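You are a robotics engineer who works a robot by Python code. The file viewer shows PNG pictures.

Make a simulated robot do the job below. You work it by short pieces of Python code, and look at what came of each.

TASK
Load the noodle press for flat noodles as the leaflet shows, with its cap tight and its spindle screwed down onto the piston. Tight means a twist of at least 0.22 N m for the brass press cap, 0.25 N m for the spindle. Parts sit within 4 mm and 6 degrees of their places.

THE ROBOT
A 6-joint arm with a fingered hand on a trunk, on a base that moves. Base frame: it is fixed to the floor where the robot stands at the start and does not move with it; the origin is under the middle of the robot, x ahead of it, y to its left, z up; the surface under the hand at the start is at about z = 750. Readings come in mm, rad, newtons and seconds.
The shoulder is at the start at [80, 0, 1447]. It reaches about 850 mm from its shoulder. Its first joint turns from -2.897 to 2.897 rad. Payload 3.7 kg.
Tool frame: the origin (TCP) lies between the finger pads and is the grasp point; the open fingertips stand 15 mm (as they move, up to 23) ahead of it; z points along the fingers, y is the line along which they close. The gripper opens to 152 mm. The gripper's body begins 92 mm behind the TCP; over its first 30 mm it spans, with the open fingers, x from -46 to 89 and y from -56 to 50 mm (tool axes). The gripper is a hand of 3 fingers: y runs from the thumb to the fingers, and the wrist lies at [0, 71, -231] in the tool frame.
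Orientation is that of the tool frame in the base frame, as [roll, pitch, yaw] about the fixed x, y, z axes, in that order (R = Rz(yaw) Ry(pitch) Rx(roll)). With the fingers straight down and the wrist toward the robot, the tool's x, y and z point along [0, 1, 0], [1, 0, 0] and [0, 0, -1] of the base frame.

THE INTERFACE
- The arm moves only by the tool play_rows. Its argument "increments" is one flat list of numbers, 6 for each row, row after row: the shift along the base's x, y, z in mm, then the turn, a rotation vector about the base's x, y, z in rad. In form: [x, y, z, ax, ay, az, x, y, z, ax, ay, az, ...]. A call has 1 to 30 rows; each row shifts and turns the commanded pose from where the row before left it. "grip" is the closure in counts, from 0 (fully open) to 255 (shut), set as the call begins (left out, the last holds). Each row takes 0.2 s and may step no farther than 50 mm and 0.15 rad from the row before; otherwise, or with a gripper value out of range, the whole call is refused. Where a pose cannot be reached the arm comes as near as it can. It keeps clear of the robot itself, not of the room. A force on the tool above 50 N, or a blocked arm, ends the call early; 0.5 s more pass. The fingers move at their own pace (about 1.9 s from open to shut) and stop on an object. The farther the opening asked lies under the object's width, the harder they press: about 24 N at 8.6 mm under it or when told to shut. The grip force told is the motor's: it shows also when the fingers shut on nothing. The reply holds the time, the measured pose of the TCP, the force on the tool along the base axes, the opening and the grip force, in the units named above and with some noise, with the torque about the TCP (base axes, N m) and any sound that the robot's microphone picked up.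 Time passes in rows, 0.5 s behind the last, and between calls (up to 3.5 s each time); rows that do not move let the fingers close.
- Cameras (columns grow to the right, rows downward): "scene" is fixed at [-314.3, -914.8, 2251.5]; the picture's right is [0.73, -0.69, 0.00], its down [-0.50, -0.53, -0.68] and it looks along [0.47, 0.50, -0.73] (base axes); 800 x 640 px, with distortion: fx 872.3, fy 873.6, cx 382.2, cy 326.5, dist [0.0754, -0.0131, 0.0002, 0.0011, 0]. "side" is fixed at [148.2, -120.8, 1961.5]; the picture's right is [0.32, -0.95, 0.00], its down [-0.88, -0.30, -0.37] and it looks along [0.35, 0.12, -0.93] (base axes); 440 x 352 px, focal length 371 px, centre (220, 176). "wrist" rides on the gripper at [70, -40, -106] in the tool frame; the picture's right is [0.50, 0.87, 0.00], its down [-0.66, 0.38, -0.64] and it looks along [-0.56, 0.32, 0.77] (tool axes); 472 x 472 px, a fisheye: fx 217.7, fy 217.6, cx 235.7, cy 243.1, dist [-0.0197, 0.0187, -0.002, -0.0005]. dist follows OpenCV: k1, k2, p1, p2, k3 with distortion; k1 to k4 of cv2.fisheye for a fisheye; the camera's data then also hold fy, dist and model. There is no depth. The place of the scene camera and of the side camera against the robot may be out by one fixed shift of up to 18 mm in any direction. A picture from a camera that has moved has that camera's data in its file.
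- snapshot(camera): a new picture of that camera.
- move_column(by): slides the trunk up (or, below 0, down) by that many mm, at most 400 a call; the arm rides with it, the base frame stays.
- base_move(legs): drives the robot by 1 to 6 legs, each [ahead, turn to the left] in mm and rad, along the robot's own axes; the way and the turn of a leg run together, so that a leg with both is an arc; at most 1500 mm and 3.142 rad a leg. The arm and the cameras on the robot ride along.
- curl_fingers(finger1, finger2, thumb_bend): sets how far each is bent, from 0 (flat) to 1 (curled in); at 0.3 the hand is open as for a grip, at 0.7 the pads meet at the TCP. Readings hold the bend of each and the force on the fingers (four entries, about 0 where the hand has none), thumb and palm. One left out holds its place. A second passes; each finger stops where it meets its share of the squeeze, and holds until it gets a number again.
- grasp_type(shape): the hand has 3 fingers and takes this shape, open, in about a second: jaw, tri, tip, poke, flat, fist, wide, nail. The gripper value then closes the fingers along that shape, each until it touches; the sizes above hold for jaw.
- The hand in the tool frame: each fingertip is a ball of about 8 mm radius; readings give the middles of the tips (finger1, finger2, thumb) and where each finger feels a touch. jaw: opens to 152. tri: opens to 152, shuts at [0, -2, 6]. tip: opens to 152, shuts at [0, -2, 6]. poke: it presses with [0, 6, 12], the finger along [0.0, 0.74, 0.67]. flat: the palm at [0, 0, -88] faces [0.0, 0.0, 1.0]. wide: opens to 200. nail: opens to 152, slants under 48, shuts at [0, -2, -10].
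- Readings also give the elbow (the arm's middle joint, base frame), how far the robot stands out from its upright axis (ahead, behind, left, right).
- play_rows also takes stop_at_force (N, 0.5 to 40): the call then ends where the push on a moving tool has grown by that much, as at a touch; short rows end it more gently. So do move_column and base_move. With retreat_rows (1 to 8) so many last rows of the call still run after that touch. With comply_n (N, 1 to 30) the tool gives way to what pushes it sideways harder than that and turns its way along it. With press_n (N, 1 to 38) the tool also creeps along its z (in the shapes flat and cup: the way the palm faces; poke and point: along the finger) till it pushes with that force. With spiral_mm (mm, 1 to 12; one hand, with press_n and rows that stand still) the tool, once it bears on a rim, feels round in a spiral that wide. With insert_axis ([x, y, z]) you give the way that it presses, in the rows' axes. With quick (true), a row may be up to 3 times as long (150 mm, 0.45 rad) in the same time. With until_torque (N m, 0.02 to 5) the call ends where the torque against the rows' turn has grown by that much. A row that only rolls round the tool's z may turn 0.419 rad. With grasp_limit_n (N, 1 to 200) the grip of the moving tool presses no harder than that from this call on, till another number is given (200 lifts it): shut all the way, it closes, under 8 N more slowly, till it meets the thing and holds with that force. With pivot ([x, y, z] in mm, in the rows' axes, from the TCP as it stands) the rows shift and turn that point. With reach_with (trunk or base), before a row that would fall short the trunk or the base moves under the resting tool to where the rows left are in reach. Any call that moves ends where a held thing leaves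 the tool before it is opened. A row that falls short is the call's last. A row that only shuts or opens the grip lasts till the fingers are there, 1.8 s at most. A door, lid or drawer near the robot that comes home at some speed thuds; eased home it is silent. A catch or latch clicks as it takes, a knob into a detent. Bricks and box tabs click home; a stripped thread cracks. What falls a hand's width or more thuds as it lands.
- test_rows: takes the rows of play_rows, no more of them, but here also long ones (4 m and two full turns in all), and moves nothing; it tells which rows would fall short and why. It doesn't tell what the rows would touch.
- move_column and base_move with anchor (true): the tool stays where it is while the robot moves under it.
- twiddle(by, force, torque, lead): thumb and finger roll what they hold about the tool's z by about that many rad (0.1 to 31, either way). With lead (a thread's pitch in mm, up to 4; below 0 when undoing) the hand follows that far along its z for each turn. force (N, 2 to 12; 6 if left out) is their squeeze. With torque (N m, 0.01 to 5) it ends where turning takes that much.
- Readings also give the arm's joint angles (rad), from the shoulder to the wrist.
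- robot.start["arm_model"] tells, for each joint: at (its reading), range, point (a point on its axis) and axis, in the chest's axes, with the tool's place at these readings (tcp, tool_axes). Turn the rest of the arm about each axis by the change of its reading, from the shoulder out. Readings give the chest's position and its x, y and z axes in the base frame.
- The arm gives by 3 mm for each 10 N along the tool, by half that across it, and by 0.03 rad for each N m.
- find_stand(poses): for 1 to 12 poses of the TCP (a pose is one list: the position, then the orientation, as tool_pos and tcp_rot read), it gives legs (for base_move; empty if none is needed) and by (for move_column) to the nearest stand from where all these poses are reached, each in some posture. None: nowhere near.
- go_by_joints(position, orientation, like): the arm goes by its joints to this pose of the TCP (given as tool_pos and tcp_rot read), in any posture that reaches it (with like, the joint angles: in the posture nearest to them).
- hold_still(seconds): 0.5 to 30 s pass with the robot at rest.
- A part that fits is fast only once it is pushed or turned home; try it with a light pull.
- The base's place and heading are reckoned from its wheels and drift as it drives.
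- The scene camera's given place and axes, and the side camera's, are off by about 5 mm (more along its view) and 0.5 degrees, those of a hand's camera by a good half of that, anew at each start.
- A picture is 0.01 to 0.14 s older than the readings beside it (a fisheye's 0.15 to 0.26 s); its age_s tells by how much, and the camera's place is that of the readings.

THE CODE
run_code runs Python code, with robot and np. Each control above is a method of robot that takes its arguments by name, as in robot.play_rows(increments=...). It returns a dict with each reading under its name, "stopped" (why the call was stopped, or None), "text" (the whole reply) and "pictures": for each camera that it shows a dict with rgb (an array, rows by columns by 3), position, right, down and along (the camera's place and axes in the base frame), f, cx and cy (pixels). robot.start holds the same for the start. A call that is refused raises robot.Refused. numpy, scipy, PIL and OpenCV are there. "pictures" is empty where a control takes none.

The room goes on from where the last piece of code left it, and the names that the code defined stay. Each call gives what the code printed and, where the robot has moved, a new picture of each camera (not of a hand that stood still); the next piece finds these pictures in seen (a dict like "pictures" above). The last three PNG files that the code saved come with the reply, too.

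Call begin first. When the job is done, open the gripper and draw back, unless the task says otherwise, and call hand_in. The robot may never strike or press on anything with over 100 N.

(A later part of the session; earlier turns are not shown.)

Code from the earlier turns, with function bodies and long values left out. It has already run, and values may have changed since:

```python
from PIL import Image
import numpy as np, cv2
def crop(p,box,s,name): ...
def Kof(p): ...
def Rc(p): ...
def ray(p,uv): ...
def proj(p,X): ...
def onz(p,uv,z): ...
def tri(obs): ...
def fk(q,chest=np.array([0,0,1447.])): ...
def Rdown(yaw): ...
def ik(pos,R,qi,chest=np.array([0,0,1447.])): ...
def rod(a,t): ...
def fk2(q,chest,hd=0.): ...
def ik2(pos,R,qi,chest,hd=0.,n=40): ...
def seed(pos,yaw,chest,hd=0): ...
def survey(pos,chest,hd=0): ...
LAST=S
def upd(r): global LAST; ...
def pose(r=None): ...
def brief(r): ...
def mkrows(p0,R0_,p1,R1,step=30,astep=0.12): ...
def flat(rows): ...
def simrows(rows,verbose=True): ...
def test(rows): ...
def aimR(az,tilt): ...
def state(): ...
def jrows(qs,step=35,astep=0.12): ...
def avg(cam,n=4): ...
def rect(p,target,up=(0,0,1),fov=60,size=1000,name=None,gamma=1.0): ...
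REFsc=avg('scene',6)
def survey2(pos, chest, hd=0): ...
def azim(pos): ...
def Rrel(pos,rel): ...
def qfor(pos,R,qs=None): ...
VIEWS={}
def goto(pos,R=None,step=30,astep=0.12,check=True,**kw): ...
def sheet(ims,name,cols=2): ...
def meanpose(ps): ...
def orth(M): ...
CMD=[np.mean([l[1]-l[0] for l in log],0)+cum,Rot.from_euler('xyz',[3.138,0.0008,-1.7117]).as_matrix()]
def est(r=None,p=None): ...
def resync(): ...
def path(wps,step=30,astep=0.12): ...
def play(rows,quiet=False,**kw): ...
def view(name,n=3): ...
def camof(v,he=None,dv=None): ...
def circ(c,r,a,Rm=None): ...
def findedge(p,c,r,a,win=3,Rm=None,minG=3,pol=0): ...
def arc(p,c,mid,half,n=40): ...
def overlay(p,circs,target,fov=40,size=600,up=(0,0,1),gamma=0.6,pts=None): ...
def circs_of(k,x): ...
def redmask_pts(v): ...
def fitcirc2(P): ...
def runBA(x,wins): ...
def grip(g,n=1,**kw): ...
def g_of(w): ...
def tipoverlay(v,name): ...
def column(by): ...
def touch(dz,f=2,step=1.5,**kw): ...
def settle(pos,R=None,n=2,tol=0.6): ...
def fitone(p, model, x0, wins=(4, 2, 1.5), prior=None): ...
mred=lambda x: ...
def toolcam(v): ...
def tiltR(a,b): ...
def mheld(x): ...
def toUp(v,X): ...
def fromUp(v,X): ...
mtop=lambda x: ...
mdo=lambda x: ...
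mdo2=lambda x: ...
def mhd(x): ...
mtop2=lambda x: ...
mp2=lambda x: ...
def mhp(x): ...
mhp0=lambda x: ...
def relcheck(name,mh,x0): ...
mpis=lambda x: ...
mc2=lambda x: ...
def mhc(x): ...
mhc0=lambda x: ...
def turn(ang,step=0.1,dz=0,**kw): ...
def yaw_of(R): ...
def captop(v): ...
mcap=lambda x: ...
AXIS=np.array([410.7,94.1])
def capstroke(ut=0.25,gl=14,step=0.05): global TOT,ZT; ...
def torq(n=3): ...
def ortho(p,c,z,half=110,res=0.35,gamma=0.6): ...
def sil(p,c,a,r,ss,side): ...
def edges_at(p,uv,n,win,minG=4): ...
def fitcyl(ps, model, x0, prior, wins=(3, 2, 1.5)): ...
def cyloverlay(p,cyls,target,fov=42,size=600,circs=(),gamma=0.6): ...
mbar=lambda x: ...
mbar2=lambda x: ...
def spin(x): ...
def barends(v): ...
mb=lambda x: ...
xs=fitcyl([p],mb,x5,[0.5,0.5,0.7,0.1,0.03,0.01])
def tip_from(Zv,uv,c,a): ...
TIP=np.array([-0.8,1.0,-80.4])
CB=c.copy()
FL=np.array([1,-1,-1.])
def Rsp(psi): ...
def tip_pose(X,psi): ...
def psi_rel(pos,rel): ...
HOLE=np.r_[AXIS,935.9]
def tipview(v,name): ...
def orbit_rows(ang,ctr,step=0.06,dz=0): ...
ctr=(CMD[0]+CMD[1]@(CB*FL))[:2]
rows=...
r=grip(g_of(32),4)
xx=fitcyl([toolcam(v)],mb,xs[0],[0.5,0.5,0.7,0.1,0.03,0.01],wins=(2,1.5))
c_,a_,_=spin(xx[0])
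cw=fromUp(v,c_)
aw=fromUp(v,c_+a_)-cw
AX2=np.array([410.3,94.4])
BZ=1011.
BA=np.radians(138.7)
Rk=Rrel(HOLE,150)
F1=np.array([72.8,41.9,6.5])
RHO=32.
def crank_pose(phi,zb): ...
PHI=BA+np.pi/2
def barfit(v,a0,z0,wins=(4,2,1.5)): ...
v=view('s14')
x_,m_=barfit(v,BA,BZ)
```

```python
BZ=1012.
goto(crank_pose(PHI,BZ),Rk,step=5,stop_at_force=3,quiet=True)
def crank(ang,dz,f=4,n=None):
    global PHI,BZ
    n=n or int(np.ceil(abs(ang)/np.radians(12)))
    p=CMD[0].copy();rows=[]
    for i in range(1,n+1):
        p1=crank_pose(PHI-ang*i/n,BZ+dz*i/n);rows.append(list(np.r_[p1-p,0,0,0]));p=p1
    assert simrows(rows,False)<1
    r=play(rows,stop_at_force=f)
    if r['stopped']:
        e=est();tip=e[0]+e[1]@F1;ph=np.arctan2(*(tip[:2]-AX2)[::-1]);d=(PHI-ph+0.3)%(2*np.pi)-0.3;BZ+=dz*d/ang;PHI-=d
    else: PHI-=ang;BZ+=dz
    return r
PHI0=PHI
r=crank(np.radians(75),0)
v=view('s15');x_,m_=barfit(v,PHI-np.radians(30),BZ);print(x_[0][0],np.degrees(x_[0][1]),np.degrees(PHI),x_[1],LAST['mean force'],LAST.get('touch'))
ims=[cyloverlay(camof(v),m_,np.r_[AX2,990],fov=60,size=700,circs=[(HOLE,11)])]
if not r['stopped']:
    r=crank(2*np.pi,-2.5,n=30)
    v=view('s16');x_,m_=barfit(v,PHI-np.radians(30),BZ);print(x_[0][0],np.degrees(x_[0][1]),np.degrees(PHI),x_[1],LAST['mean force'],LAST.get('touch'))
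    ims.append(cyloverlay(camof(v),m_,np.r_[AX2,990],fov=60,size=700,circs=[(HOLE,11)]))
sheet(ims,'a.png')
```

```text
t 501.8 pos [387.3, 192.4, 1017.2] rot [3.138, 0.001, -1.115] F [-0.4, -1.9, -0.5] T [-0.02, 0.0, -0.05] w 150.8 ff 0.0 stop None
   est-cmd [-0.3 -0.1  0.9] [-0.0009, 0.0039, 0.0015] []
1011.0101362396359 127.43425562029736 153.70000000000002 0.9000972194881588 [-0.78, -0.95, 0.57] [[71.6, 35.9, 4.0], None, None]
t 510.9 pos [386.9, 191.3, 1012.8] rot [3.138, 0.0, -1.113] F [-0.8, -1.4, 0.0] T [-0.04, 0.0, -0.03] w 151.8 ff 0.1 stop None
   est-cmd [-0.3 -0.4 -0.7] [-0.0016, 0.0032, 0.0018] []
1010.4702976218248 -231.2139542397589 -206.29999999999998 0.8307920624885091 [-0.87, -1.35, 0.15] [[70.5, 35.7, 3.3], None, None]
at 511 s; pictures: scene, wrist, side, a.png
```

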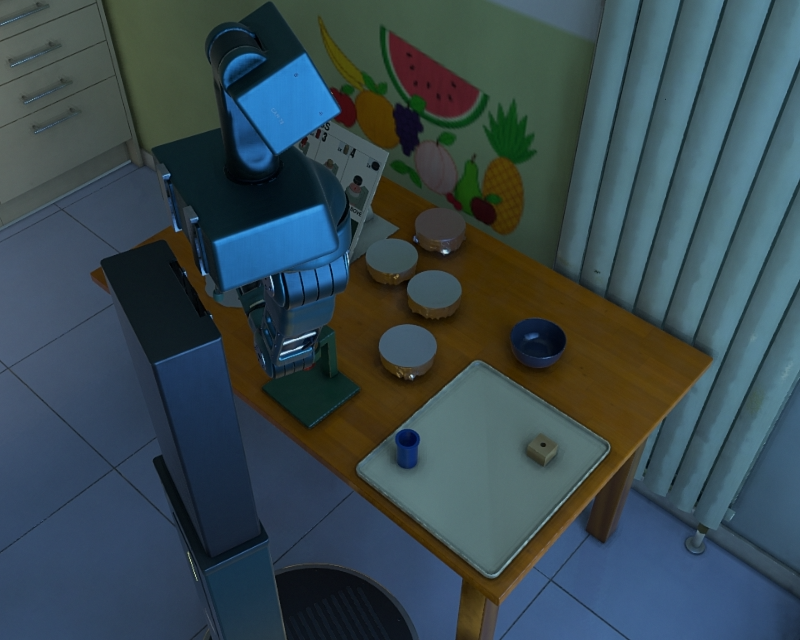

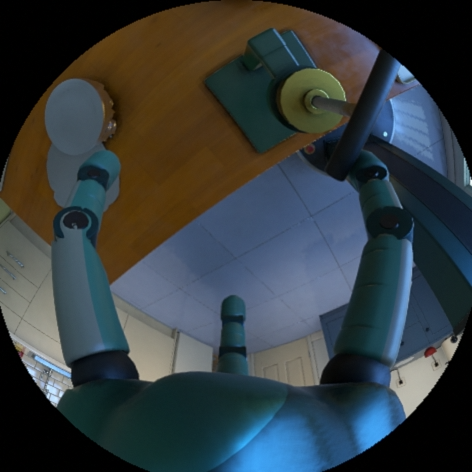

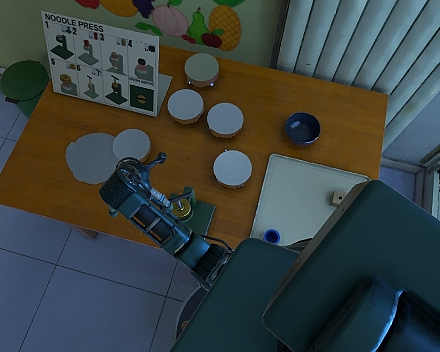

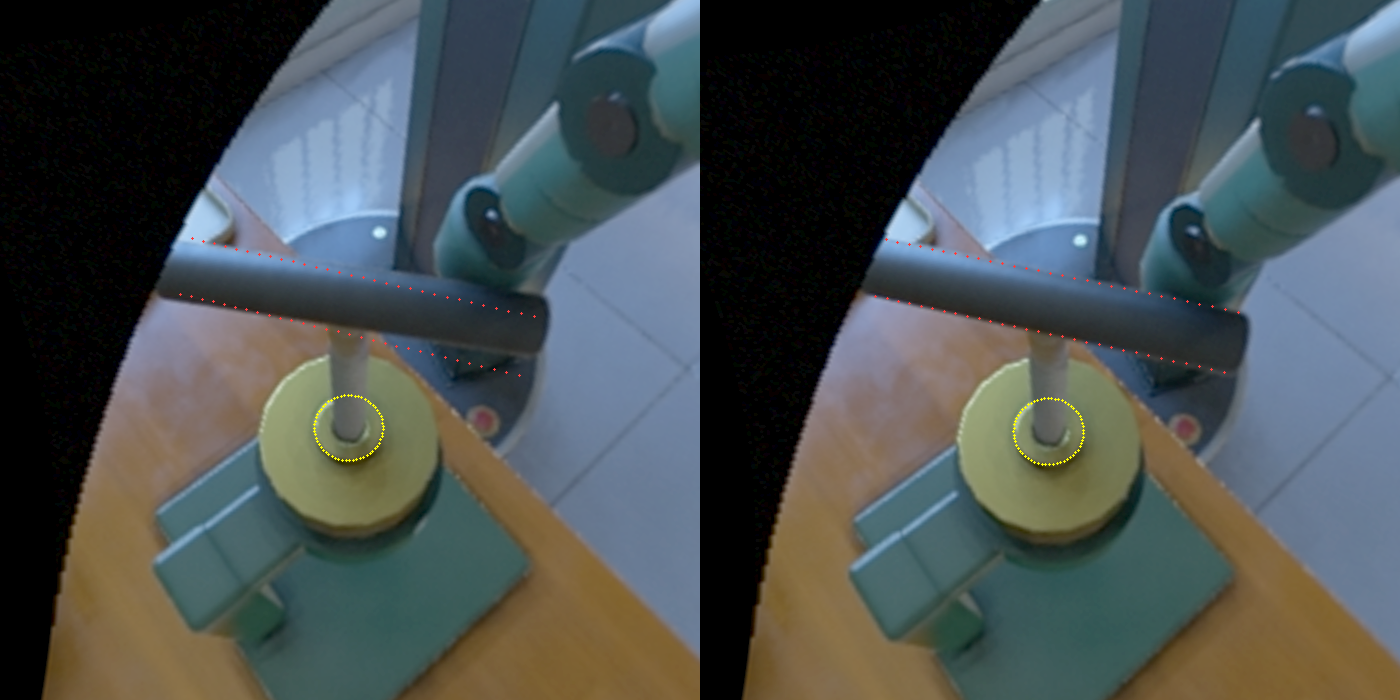

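```python
ims=[]
for i in range(3):
    r=crank(2*np.pi,-2.8,n=30)
    v=view('s17');x_,m_=barfit(v,PHI-np.radians(25),BZ+0.5,wins=(5,3,1.5));print('bar z %.1f BZ %.1f'%(x_[0][0],BZ),np.degrees(x_[0][1]),np.degrees(PHI),x_[1],LAST['mean force'],LAST.get('touch'))
    ims.append(cyloverlay(camof(v),m_,np.r_[AX2,990],fov=60,size=520,circs=[(HOLE,11)]))
    if r['stopped']: break
sheet(ims,'a.png',3)
```

```text
t 520.0 pos [388.2, 193.3, 1012.9] rot [3.138, 0.0, -1.113] F [-1.8, -1.5, 0.0] T [0.02, 0.01, -0.03] w 151.6 ff 0.1 stop None
   est-cmd [0.1 0.8 0.7] [-0.003, 0.0038, 0.0022] []
bar z 1006.2 BZ 1006.7 -591.8722354127087 -566.3 0.741752197245899 [-0.69, -1.02, 0.51] [[70.9, 34.9, 4.4], None, None]
t 529.0 pos [387.8, 193.0, 1007.4] rot [3.136, -0.002, -1.113] F [-0.8, -0.5, 1.2] T [-0.03, -0.02, -0.05] w 151.3 ff 0.2 stop None
   est-cmd [ 0.6  0.4 -0.6] [-0.0038, 0.0038, 0.0016] []
bar z 1002.6 BZ 1003.9 -951.9055554859996 -926.3000000000001 0.7762701273658758 [-0.62, -1.33, 0.94] [[71.0, 34.7, 5.0], None, None]
t 537.0 pos [392.8, 154.5, 1004.6] rot [3.136, -0.004, -1.103] F [0.1, -2.1, 0.8] T [0.0, -0.01, 0.09] w 151.4 ff 0.2 stop stopped in row 26: the force on the tool changed by as much as was asked; the commanded pose now lies on the row's line, as far along as the tool got
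   est-cmd [0. 0. 0.] [0.0, 0.0, 0.0] []
bar z 995.0 BZ 1001.7 -1237.8855389934497 -1213.7634767611685 0.8498670919476675 [0.91, -1.9, 0.59] [[66.0, 41.4, 6.8], None, None]
at 537 s; pictures: scene, wrist, side, a.png
```

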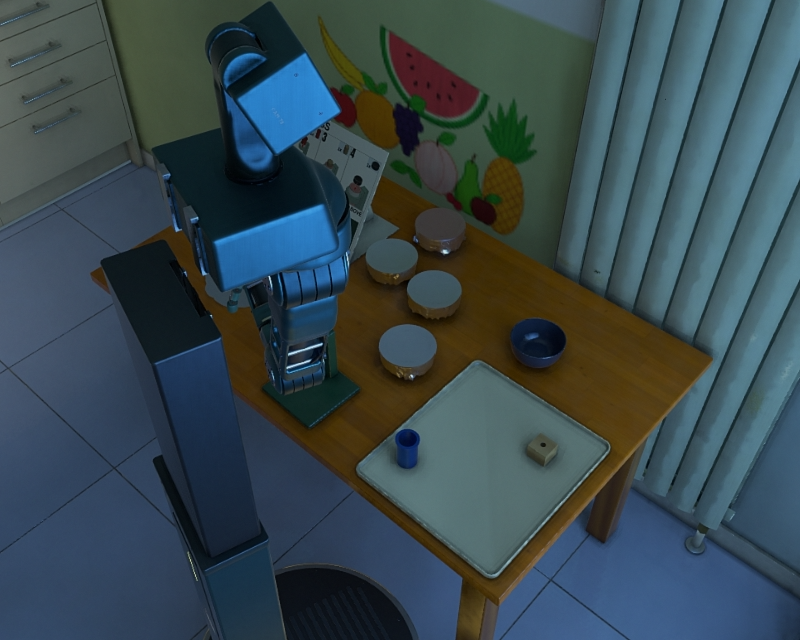

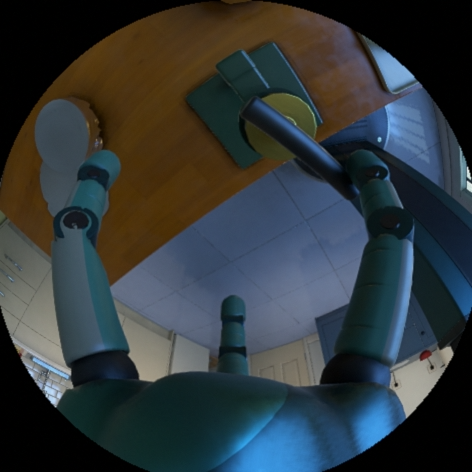

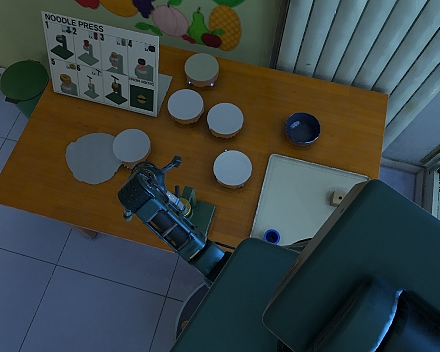

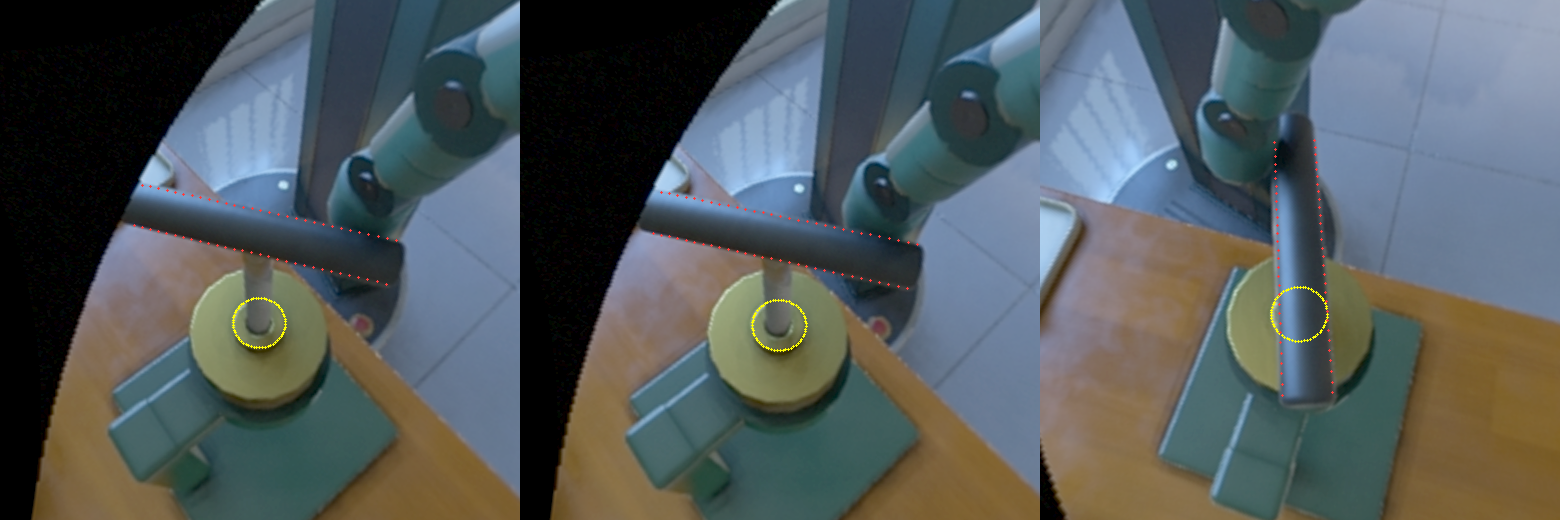

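```python
def axtorque():
    r=upd(robot.hold_still(seconds=1.0));e=est();F=np.array(r['mean force']);t=r.get('touch')
    c=e[0]+e[1]@(np.array(t[0]) if t and t[0] else F1)
    d=c[:2]-AX2;return (d[0]*F[1]-d[1]*F[0])/1000,F
for i in range(8):
    tv=np.array([np.sin(PHI-np.radians(24)),-np.cos(PHI-np.radians(24)),0])
    play([list(np.r_[0.8*tv,0,0,0]),[0]*6],quiet=True)
    T_,F=axtorque();print(i,round(T_,3),F)
    if np.linalg.norm(F[:2])>4.2: break
```

```text
0 0.079 [ 1.4 -2.1  0.5]
1 0.081 [ 1.2 -2.4  0.7]
2 0.084 [ 1.8 -1.9  1. ]
3 0.089 [ 1.6 -2.4  0.8]
4 0.115 [ 1.5 -3.4  0.4]
5 0.155 [ 2.5 -4.2  0.8]
at 547 s; pictures: scene, wrist, side
```

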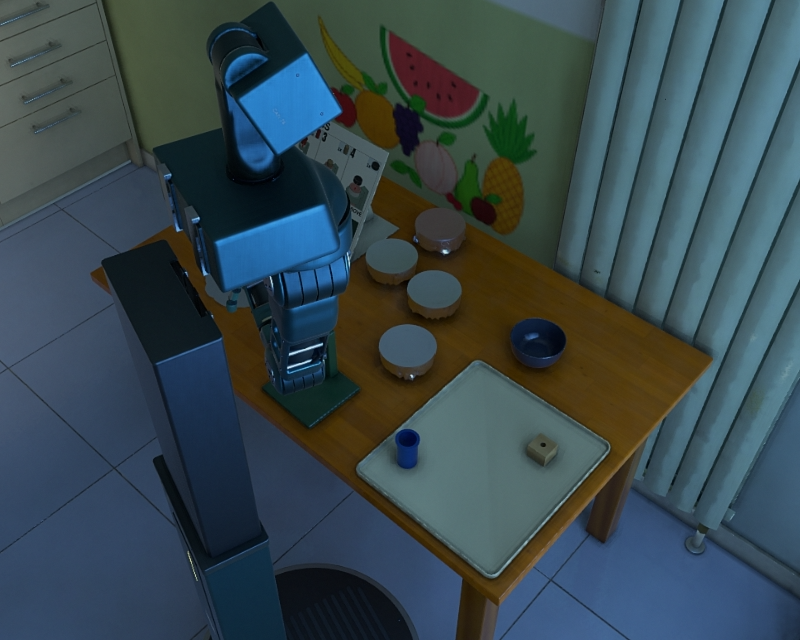

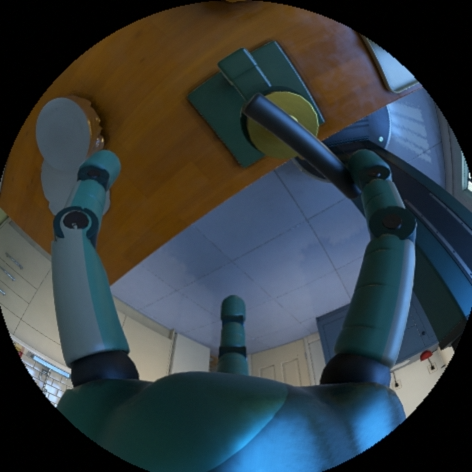

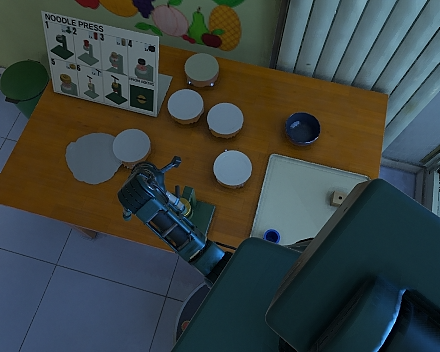

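```python
play([list(np.r_[-3*tv,0,0,0])]*3,quiet=True)
goto(CMD[0]+[0,0,35],None,step=7,quiet=True)
RR=37.
grip(g_of(2*(RR-8)),4,quiet=True);tips=np.array(LAST['fingertips']);print(tips)
MID=(tips[0]+tips[2])/2
def peg_pose(line,zb):
    R=Rdown(line-np.radians(120)+2*np.pi);return np.r_[AX2,zb-1]-R@MID,R
p_,R_=peg_pose(np.radians(52),997)
goto(p_+[0,0,35],R_,step=15,quiet=True)
v=view('s18',5)
best=min([barfit(v,np.radians(a),997,wins=(5,3,1.5)) for a in (8,13,18)],key=lambda t:t[0][1]);x_,m_=best
print('bar z %.1f angle %.1f'%(x_[0][0],np.degrees(x_[0][1])),x_[1],LAST['joint angles'])
Image.fromarray(cyloverlay(camof(v),m_,np.r_[AX2,985],fov=55,size=800,circs=[(HOLE,11)])).save('a.png')
```

```text
[[ 32.4  19.4   6.1]
 [-32.   19.1   6.4]
 [  0.1 -38.2   6.2]]
bar z 998.5 angle 21.4 0.5818206525700425 [-1.412, 0.154, 0.0, 2.058, -0.468, -1.658, -2.531]
at 554 s; pictures: scene, wrist, side, a.png
```

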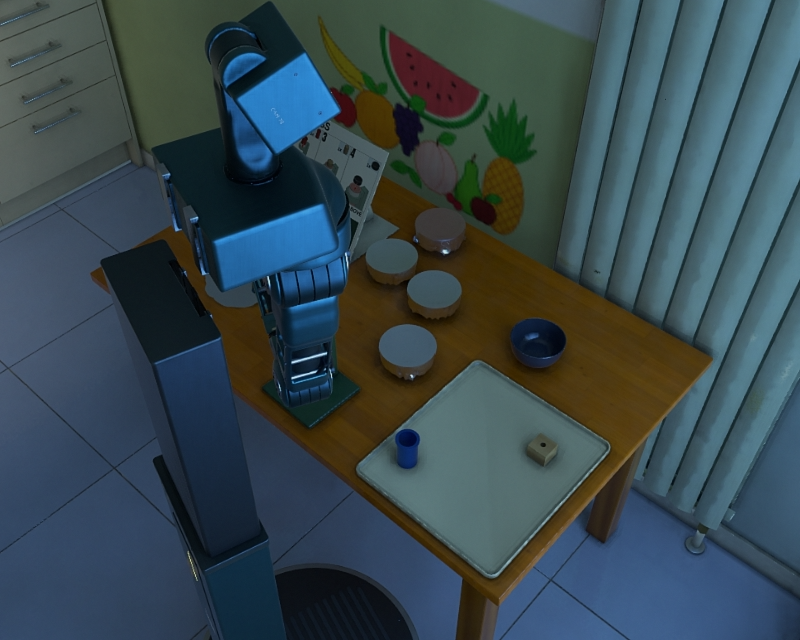

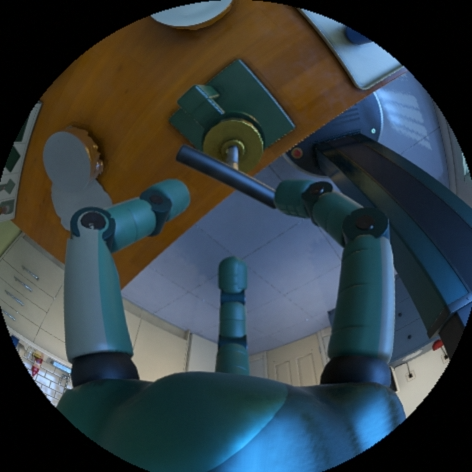

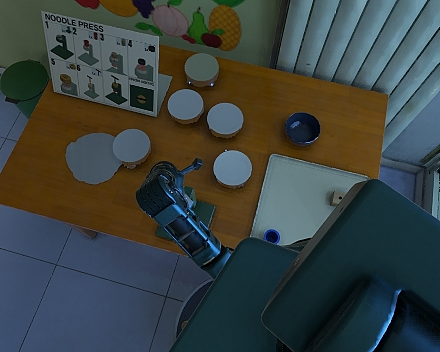

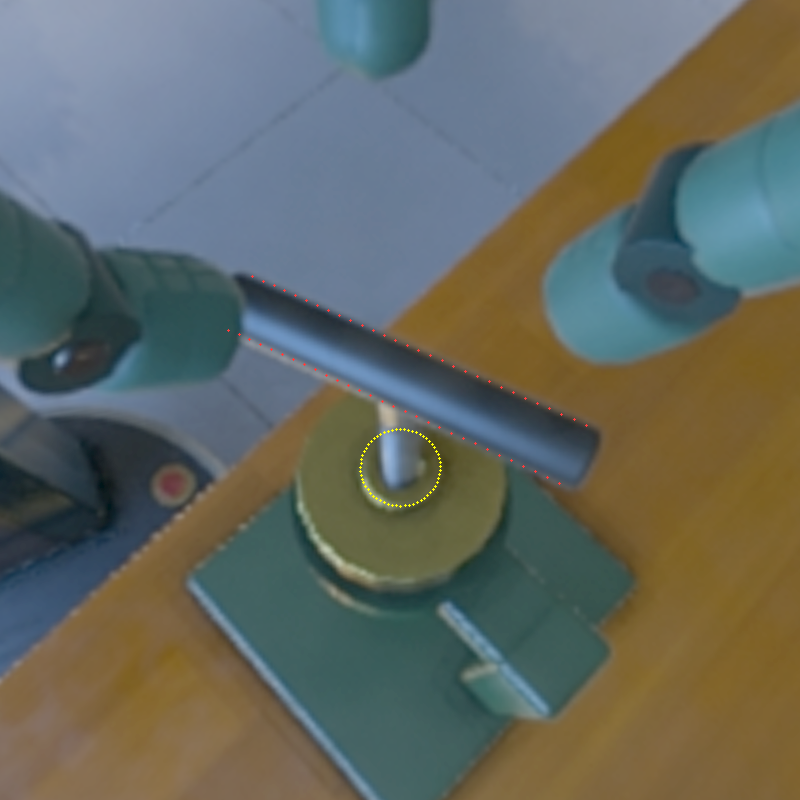

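```python
BZ=998.
p_,R_=peg_pose(np.radians(62),BZ)
goto(p_+[0,0,34],R_,quiet=True)
r=goto(p_,R_,step=4,stop_at_force=2.5)
assert not r['stopped']
v=view('s19');x_,m_=barfit(v,np.radians(21.4),BZ,wins=(3,1.5));print('bar z %.1f angle %.1f'%(x_[0][0],np.degrees(x_[0][1])),LAST['mean force'])
def axtorque2(n=2):
    Ts=[];Fs=[]
    for _ in range(n):
        r=upd(robot.hold_still(seconds=0.5));Ts.append(r['ft_torque'][2]);Fs.append(r['mean force'])
    F=np.mean(Fs,0);d=est()[0][:2]-AX2
    return np.mean(Ts)+(d[0]*F[1]-d[1]*F[0])/1000,F
def pegstep(a,F):
    ctr=(CMD[0]+CMD[1]@MID)[:2];rows=orbit_rows(-a,ctr,0.05)
    rows[0][0]+=0.25*F[0];rows[0][1]+=0.25*F[1]
    return play(rows+[[0]*6],quiet=True)
F=np.zeros(3);T_=0
for i in range(22):
    r=pegstep(0.04 if (T_<0.06 and np.linalg.norm(F[:2])<1) else 0.02,F)
    T_,F=axtorque2();print(i,'yaw %.1f'%np.degrees(yaw_of(est()[1])),'T %.3f'%T_,F,LAST['finger forces'],r['stopped'])
    if T_>0.3 or np.linalg.norm(F[:2])>6 or r['stopped']: break
v=view('s20');x_,m_=barfit(v,np.radians(19),BZ,wins=(4,2,1.5));print('bar z %.1f angle %.1f'%(x_[0][0],np.degrees(x_[0][1])),LAST.get('touch'))
Image.fromarray(cyloverlay(camof(v),m_,np.r_[AX2,990],fov=65,size=800,circs=[(HOLE,11)])).save('a.png')
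```

```text
t 556.7 pos [394.6, 101.3, 1003.6] rot [3.141, 0.005, -1.024] F [0.7, 0.1, 0.3] T [-0.02, 0.0, 0.03] w 57.5 ff 0.1 stop None
   est-cmd [ 0.1 -1.9  0.8] [0.0049, 0.0033, -0.0107] []
bar z 999.8 angle 21.8 [0.26, 0.2, 0.08]
0 yaw -60.8 T -0.009 [-0.   0.3 -0.1] [0.1, 0.0, 0.1, 0.1, 0.1, 0.0] None
1 yaw -63.2 T 0.015 [ 0.  -0.  -0.1] [0.0, 0.0, 0.1, 0.0, 0.1, 0.0] None
2 yaw -65.2 T -0.004 [ 0.1 -0.1 -0.1] [0.1, 0.1, 0.1, 0.0, 0.0, 0.1] None
3 yaw -67.6 T -0.010 [-0.2  0.1  0.1] [0.0, 0.1, 0.0, 0.0, 0.3, 0.1] None
4 yaw -69.8 T 0.023 [ 0.1  0.4 -0.2] [0.1, 0.0, 0.0, 0.0, 0.6, 0.0] None
5 yaw -72.3 T 0.076 [-0.8  1.   0.1] [0.0, 0.0, 0.0, 0.0, 1.9, 0.0] None
6 yaw -73.2 T 0.090 [-1.4  2.3 -0.2] [0.4, 0.1, 0.1, 0.0, 3.1, 0.0] None
7 yaw -74.5 T 0.126 [-0.8  1.7  0.2] [1.1, 0.0, 0.1, 0.0, 2.6, 0.0] None
8 yaw -75.7 T 0.145 [-0.4  1.5  0.1] [1.7, 0.0, 0.0, 0.0, 2.9, 0.0] None
9 yaw -76.7 T 0.186 [-0.6  0.9 -0.8] [2.6, 0.0, 0.0, 0.1, 2.7, 0.0] None
10 yaw -77.8 T 0.175 [-1.8  0.8  0.1] [2.9, 0.1, 0.0, 0.0, 3.2, 0.0] None
11 yaw -79.1 T 0.190 [-0.2 -0.2 -1.3] [3.0, 0.0, 0.0, 0.0, 2.7, 0.0] None
12 yaw -80.3 T 0.171 [ 0.1 -0.2 -1.9] [3.2, 0.0, 0.1, 0.1, 2.7, 0.0] None
13 yaw -81.3 T 0.149 [ 0.6  0.2 -1. ] [3.2, 0.0, 0.0, 0.0, 3.2, 0.0] None
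14 yaw -82.5 T 0.216 [ 0.3 -0.1  0.3] [3.8, 0.0, 0.1, 0.0, 3.3, 0.0] None
15 yaw -83.7 T 0.219 [-0.2 -1.3 -1.4] [3.8, 0.0, 0.1, 0.0, 2.8, 0.0] None
16 yaw -84.8 T 0.195 [-0.4 -0.7 -0.8] [4.1, 0.0, 0.0, 0.0, 3.3, 0.0] None
17 yaw -85.8 T 0.215 [ 0.3 -0.3 -0.6] [4.0, 0.0, 0.0, 0.1, 3.7, 0.0] None
18 yaw -86.8 T 0.221 [ 0.4  0.2 -2. ] [3.9, 0.0, 0.0, 0.0, 3.7, 0.0] None
19 yaw -87.9 T 0.234 [ 0.5  0.2 -0.1] [4.0, 0.1, 0.0, 0.1, 3.7, 0.0] None
20 yaw -89.0 T 0.246 [ 0.8  0.1 -0.3] [4.1, 0.0, 0.1, 0.0, 3.9, 0.0] None
21 yaw -90.4 T 0.245 [ 1.2 -0.1 -0. ] [4.4, 0.0, 0.1, 0.0, 3.9, 0.0] None
bar z 996.8 angle 19.1 [[25.6, 19.0, 5.4], None, [5.9, -39.7, 3.6]]
at 595 s; pictures: scene, wrist, side, a.png
```

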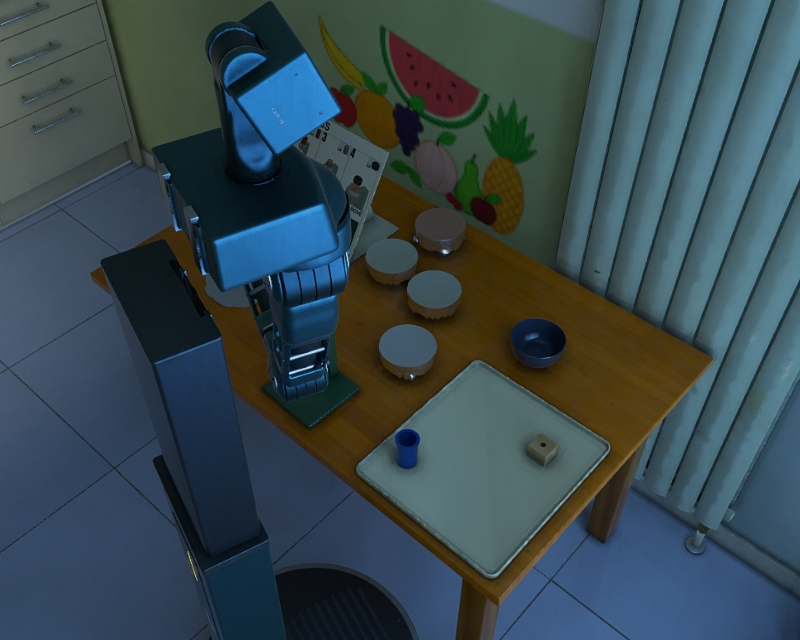

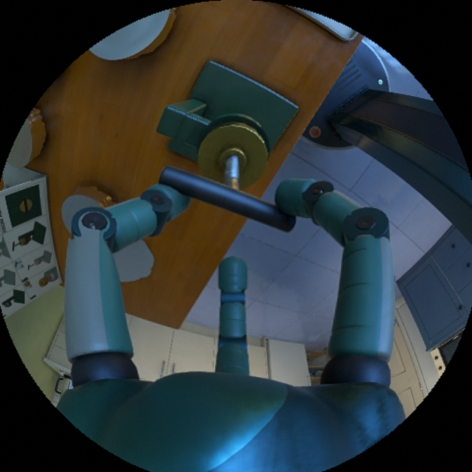

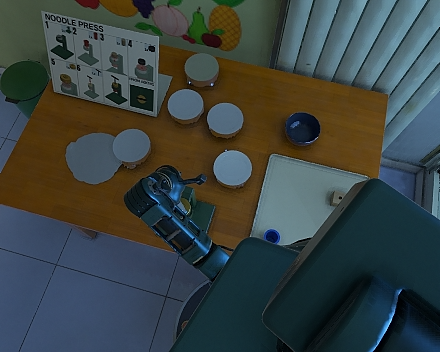

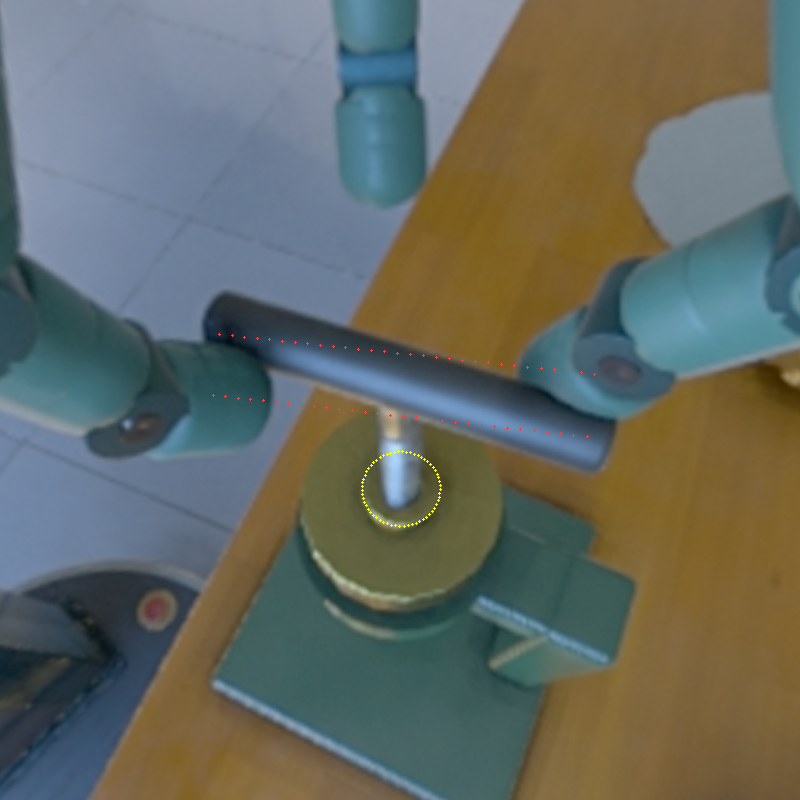

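```python
for i in range(14):
    ctr=(CMD[0]+CMD[1]@MID)[:2]
    q,ch,hd=state()
    if q[5]<-1.96 or simrows(orbit_rows(-0.03,ctr),False)>0.3: print('wrist limit',q[5]);break
    r=pegstep(0.03,F)
    T_,F=axtorque2(3);print(i,'yaw %.1f'%np.degrees(yaw_of(est()[1])),'T %.3f'%T_,F,LAST['finger forces'],r['stopped'],LAST['joint angles'][5],[l for l in r['text'].split('\n') if 'sound' in l])
    if T_>0.335 or np.linalg.norm(F[:2])>6 or r['stopped']: break
print(axtorque2(6),LAST.get('touch'))
v=view('s21')
x_,m_=min([barfit(v,np.radians(a),997.5,wins=(4,2,1.5)) for a in (-16,-12,-8,-4,0,4)],key=lambda t:t[0][1]);print('bar z %.1f angle %.1f'%(x_[0][0],np.degrees(x_[0][1])))
Image.fromarray(cyloverlay(camof(v),m_,np.r_[AX2,990],fov=65,size=800,circs=[(HOLE,11)])).save('a.png')
```

```text
0 yaw -91.9 T 0.239 [ 0.3 -1.1  0.4] [4.4, 0.0, 0.0, 0.0, 3.4, 0.0] None -1.73 []
1 yaw -93.7 T 0.256 [-2.  -0.4 -0.2] [4.6, 0.0, 0.0, 0.0, 4.4, 0.1] None -1.744 []
2 yaw -95.2 T 0.293 [-1.7 -1.5 -0.1] [5.2, 0.0, 0.0, 0.0, 3.8, 0.0] None -1.758 []
3 yaw -97.1 T 0.262 [ 0.4 -0.7 -0.3] [5.3, 0.0, 0.0, 0.0, 4.2, 0.1] None -1.773 []
4 yaw -98.8 T 0.192 [0.2 0.1 0.1] [3.1, 0.0, 0.1, 0.0, 3.3, 0.0] None -1.789 []
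5 yaw -100.3 T 0.305 [-0.3  1.6  0.3] [3.7, 0.0, 0.1, 0.0, 5.6, 0.1] None -1.801 []
6 yaw -102.3 T 0.294 [0.8 0.4 0.6] [4.2, 0.1, 0.0, 0.0, 4.6, 0.0] None -1.819 []
7 yaw -103.7 T 0.331 [1.6 1.  0.3] [4.1, 0.0, 0.0, 0.0, 5.8, 0.0] None -1.833 []
8 yaw -105.7 T 0.333 [1.6 1.9 0.8] [4.3, 0.1, 0.0, 0.1, 6.4, 0.0] None -1.85 []
9 yaw -107.0 T 0.346 [0.8 2.5 2.6] [4.1, 0.0, 0.0, 0.0, 7.0, 0.0] None -1.864 []
(np.float64(0.34559686308672294), array([0.9, 2.1, 2.4])) [[28.5, 20.9, 5.1], None, [6.3, -38.4, 2.4]]
bar z 998.8 angle -9.0
at 621 s; pictures: scene, wrist, side, a.png
```

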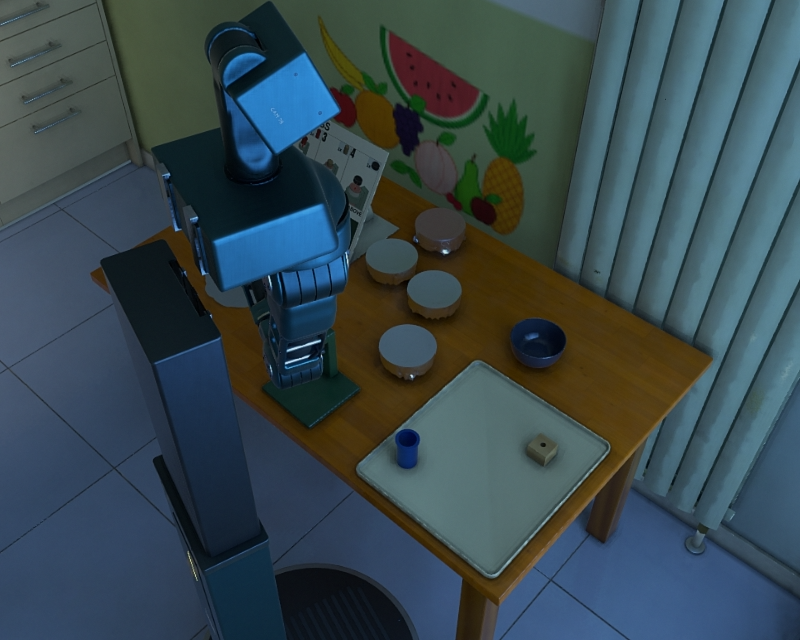

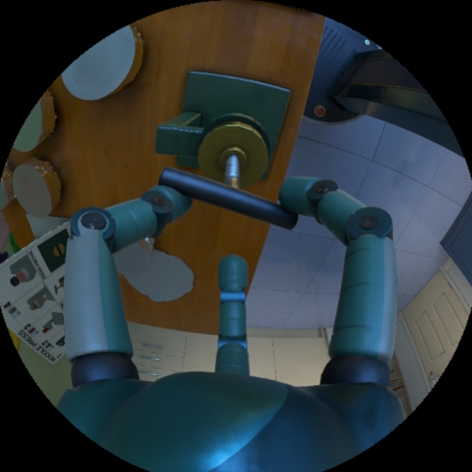

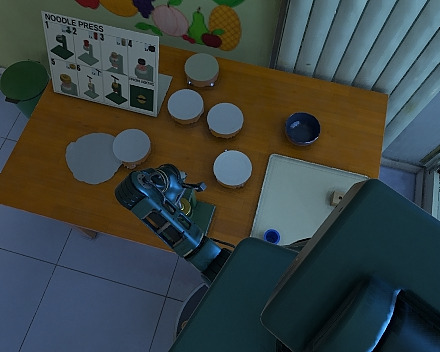

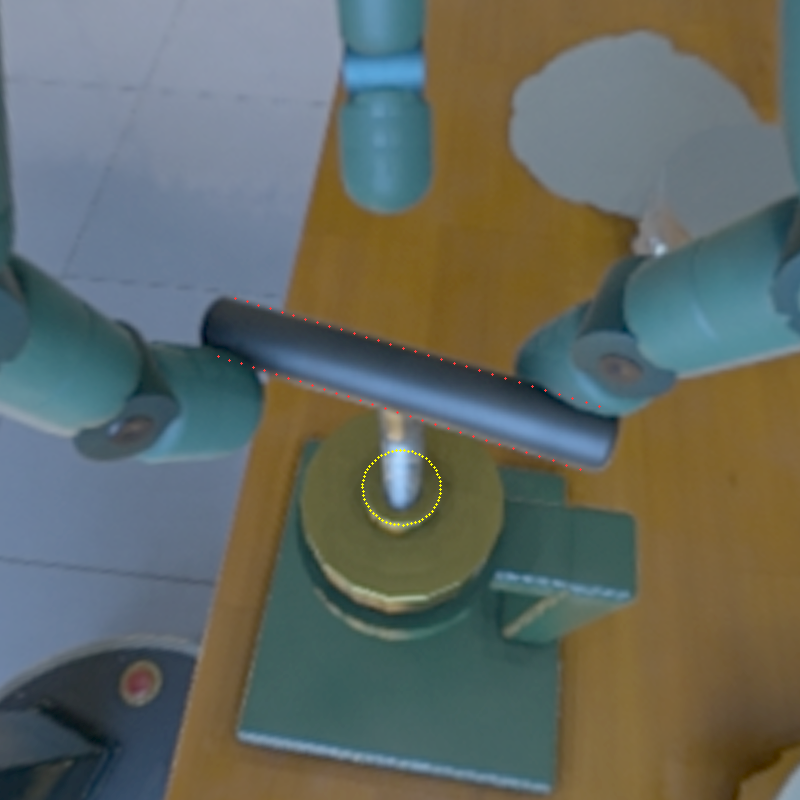

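```python
ctr=(CMD[0]+CMD[1]@MID)[:2]
r=play(orbit_rows(0.27,ctr,0.04));print(axtorque2(2),LAST['finger forces'])
goto(CMD[0]+[0,0,34],None,step=5,stop_at_force=3)
grip(g_of(110),4,quiet=True)
view('f0')
goto(np.r_[AX2+[-25,35],1045],Rrel(HOLE,160),quiet=True);view('f1')
goto(np.r_[AX2+[20,-10],1045],Rrel(HOLE,135),quiet=True);view('f2')
ps=[camof(VIEWS[k]) for k in ('f0','f1','f2')]
xf=fitcyl(ps,mbar,np.r_[AX2,998,np.radians(-9),0,6.1],[0.3,3,3,0.2,0.1,0.2]);print(np.round(xf[0],3).tolist(),np.degrees(xf[0][3:5]),xf[1:])
xk=fitone(ps,lambda x:[(x[:3],29.9,0,85,0)],np.r_[AXIS,927.4],prior=[2,2,2],wins=(2,1.5));print(xk)
sheet([cyloverlay(p,mbar(xf[0]),np.r_[AX2,960],fov=60,size=520,circs=[(xk[0],29.9)]) for p in ps],'a.png',3)
ims=[ortho(camof(VIEWS[k]),(420,94),760,res=0.42) for k in ('g4','s21','f2')]
for im in ims:
    for t in range(0,im.shape[0],50): im[t,::4]=255;im[::4,t]=255
sheet(ims,'b.png',3)
```

```text
t 622.8 pos [401.5, 111.9, 1003.6] rot [-3.138, 0.007, -1.712] F [-0.4, -0.3, 1.0] T [-0.02, 0.0, -0.03] w 59.4 ff 0.1 stop stopped in row 6: the held thing left the tool; the commanded pose is now the measured one
   est-cmd [0. 0. 0.] [0.0, 0.0, 0.0] []
(np.float64(0.01725220829685879), array([-0. , -0.2, -0.3])) [0.0, 0.0, 0.0, 0.1, 0.0, 0.0]
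t 625.7 pos [402.4, 112.0, 1038.7] rot [-3.138, 0.007, -1.712] F [-0.5, 0.8, 0.1] T [-0.02, 0.02, 0.02] w 59.4 ff 0.1 stop None
   est-cmd [0.6 0.3 0.7] [-0.0001, -0.0001, 0.0006] []
[410.299, 93.75, 999.302, -0.132, -0.005, 6.275] [-7.5 -0.3] (np.float64(0.6305026614711523), 155)
(array([410.4,  93.9, 926. ]), np.float64(0.6427981905595745), 112)
at 632 s; pictures: scene, wrist, side, a.png, b.png
```

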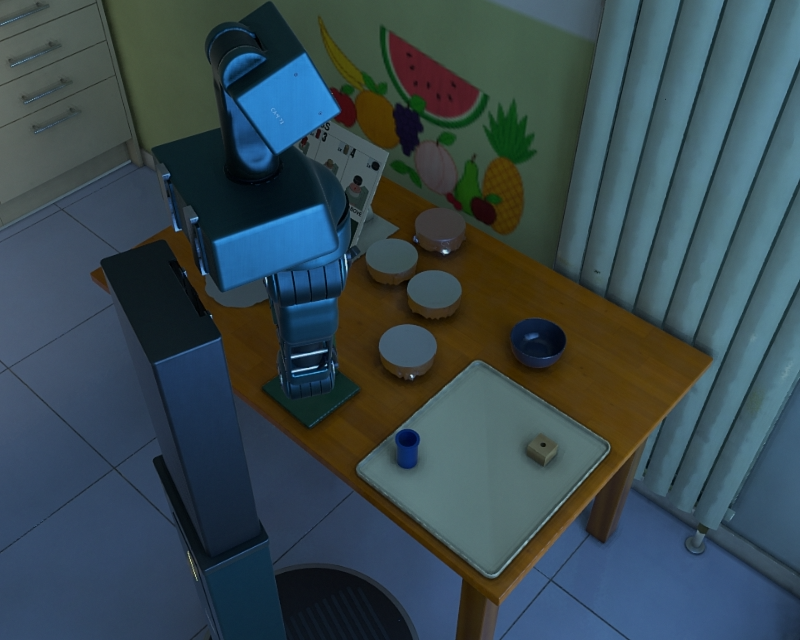

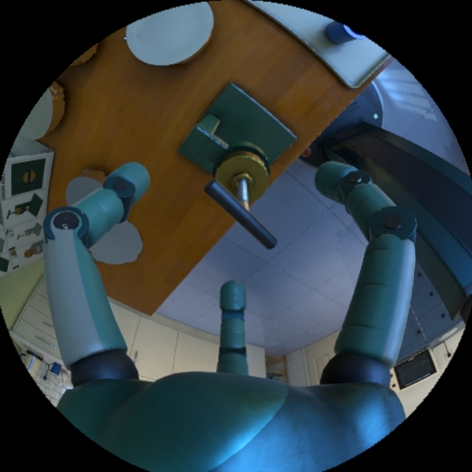

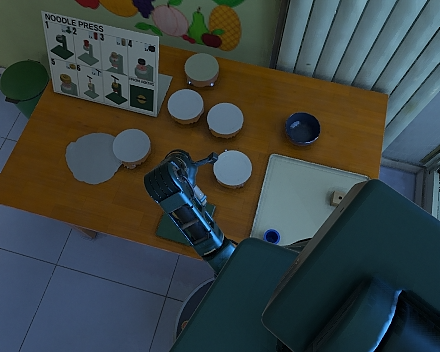

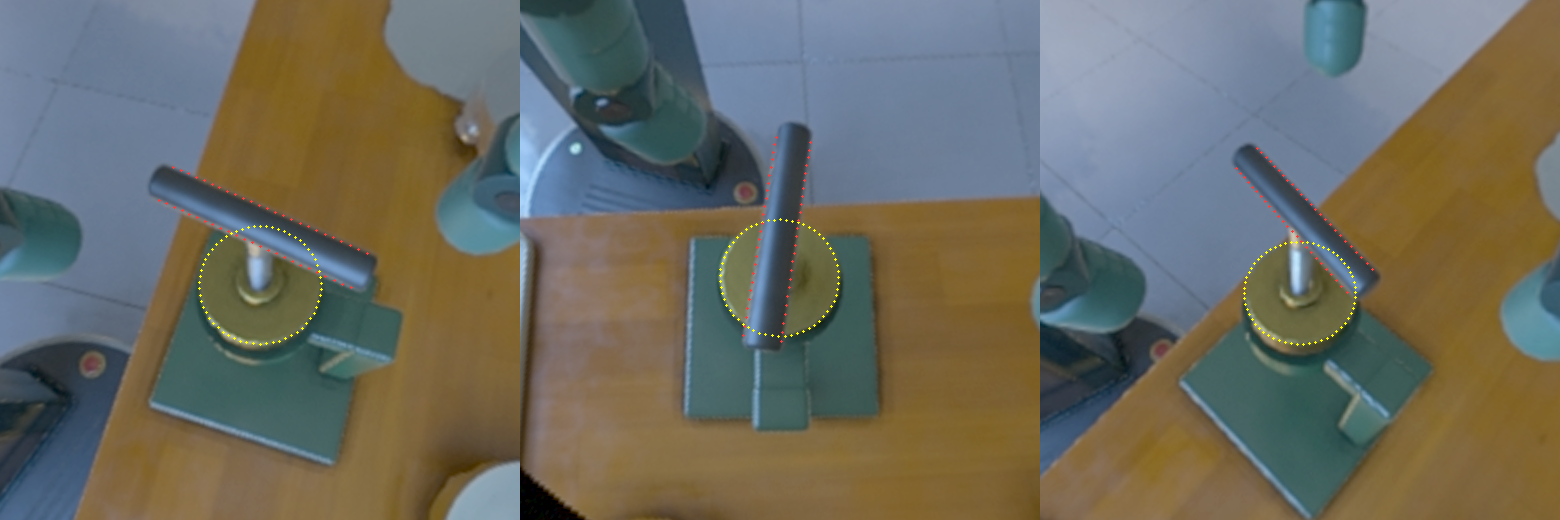

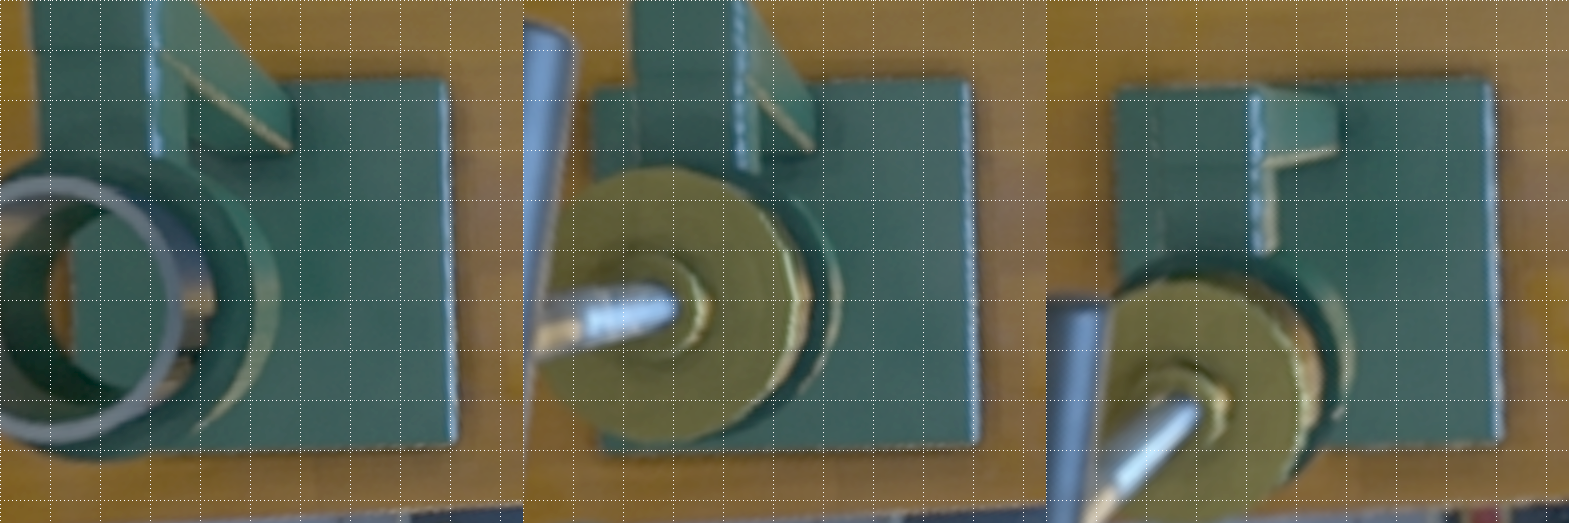

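```python
goto(np.r_[CMD[0][:2],1055],Rrel(HOLE,150),grip=0,quiet=True)
goto((590,-130,1055),Rrel((590,-130,0),160),quiet=True)
goto((560,-110,1010),Rrel((560,-110,0),165),quiet=True)
v=view('f3',5)
_=rect(camof(v),np.r_[AX2,900],fov=60,size=800,gamma=0.6,name='a.png')
goto((640,-300,1040),Rrel((640,-300,0),150))
s1=avg('scene',6)
sheet([np.array(Image.fromarray(x['rgb']).crop((200,180,640,600)).resize((792,756),Image.LANCZOS)) for x in (REFsc,s1)],'b.png')
crop(s1,(250,280,380,440),6,'c.png');print(LAST['width'])
```

```text
t 639.0 pos [639.9, -300.8, 1040.3] rot [-3.14, 0.005, -2.286] F [-0.4, -0.7, -0.3] T [-0.02, -0.02, -0.02] w 151.2 ff 0.1 stop None
   est-cmd [-0.5 -0.6 -0.3] [0.0026, -0.0042, 0.0008] []
151.2
at 639 s; pictures: scene, wrist, side, a.png, b.png, c.png
```

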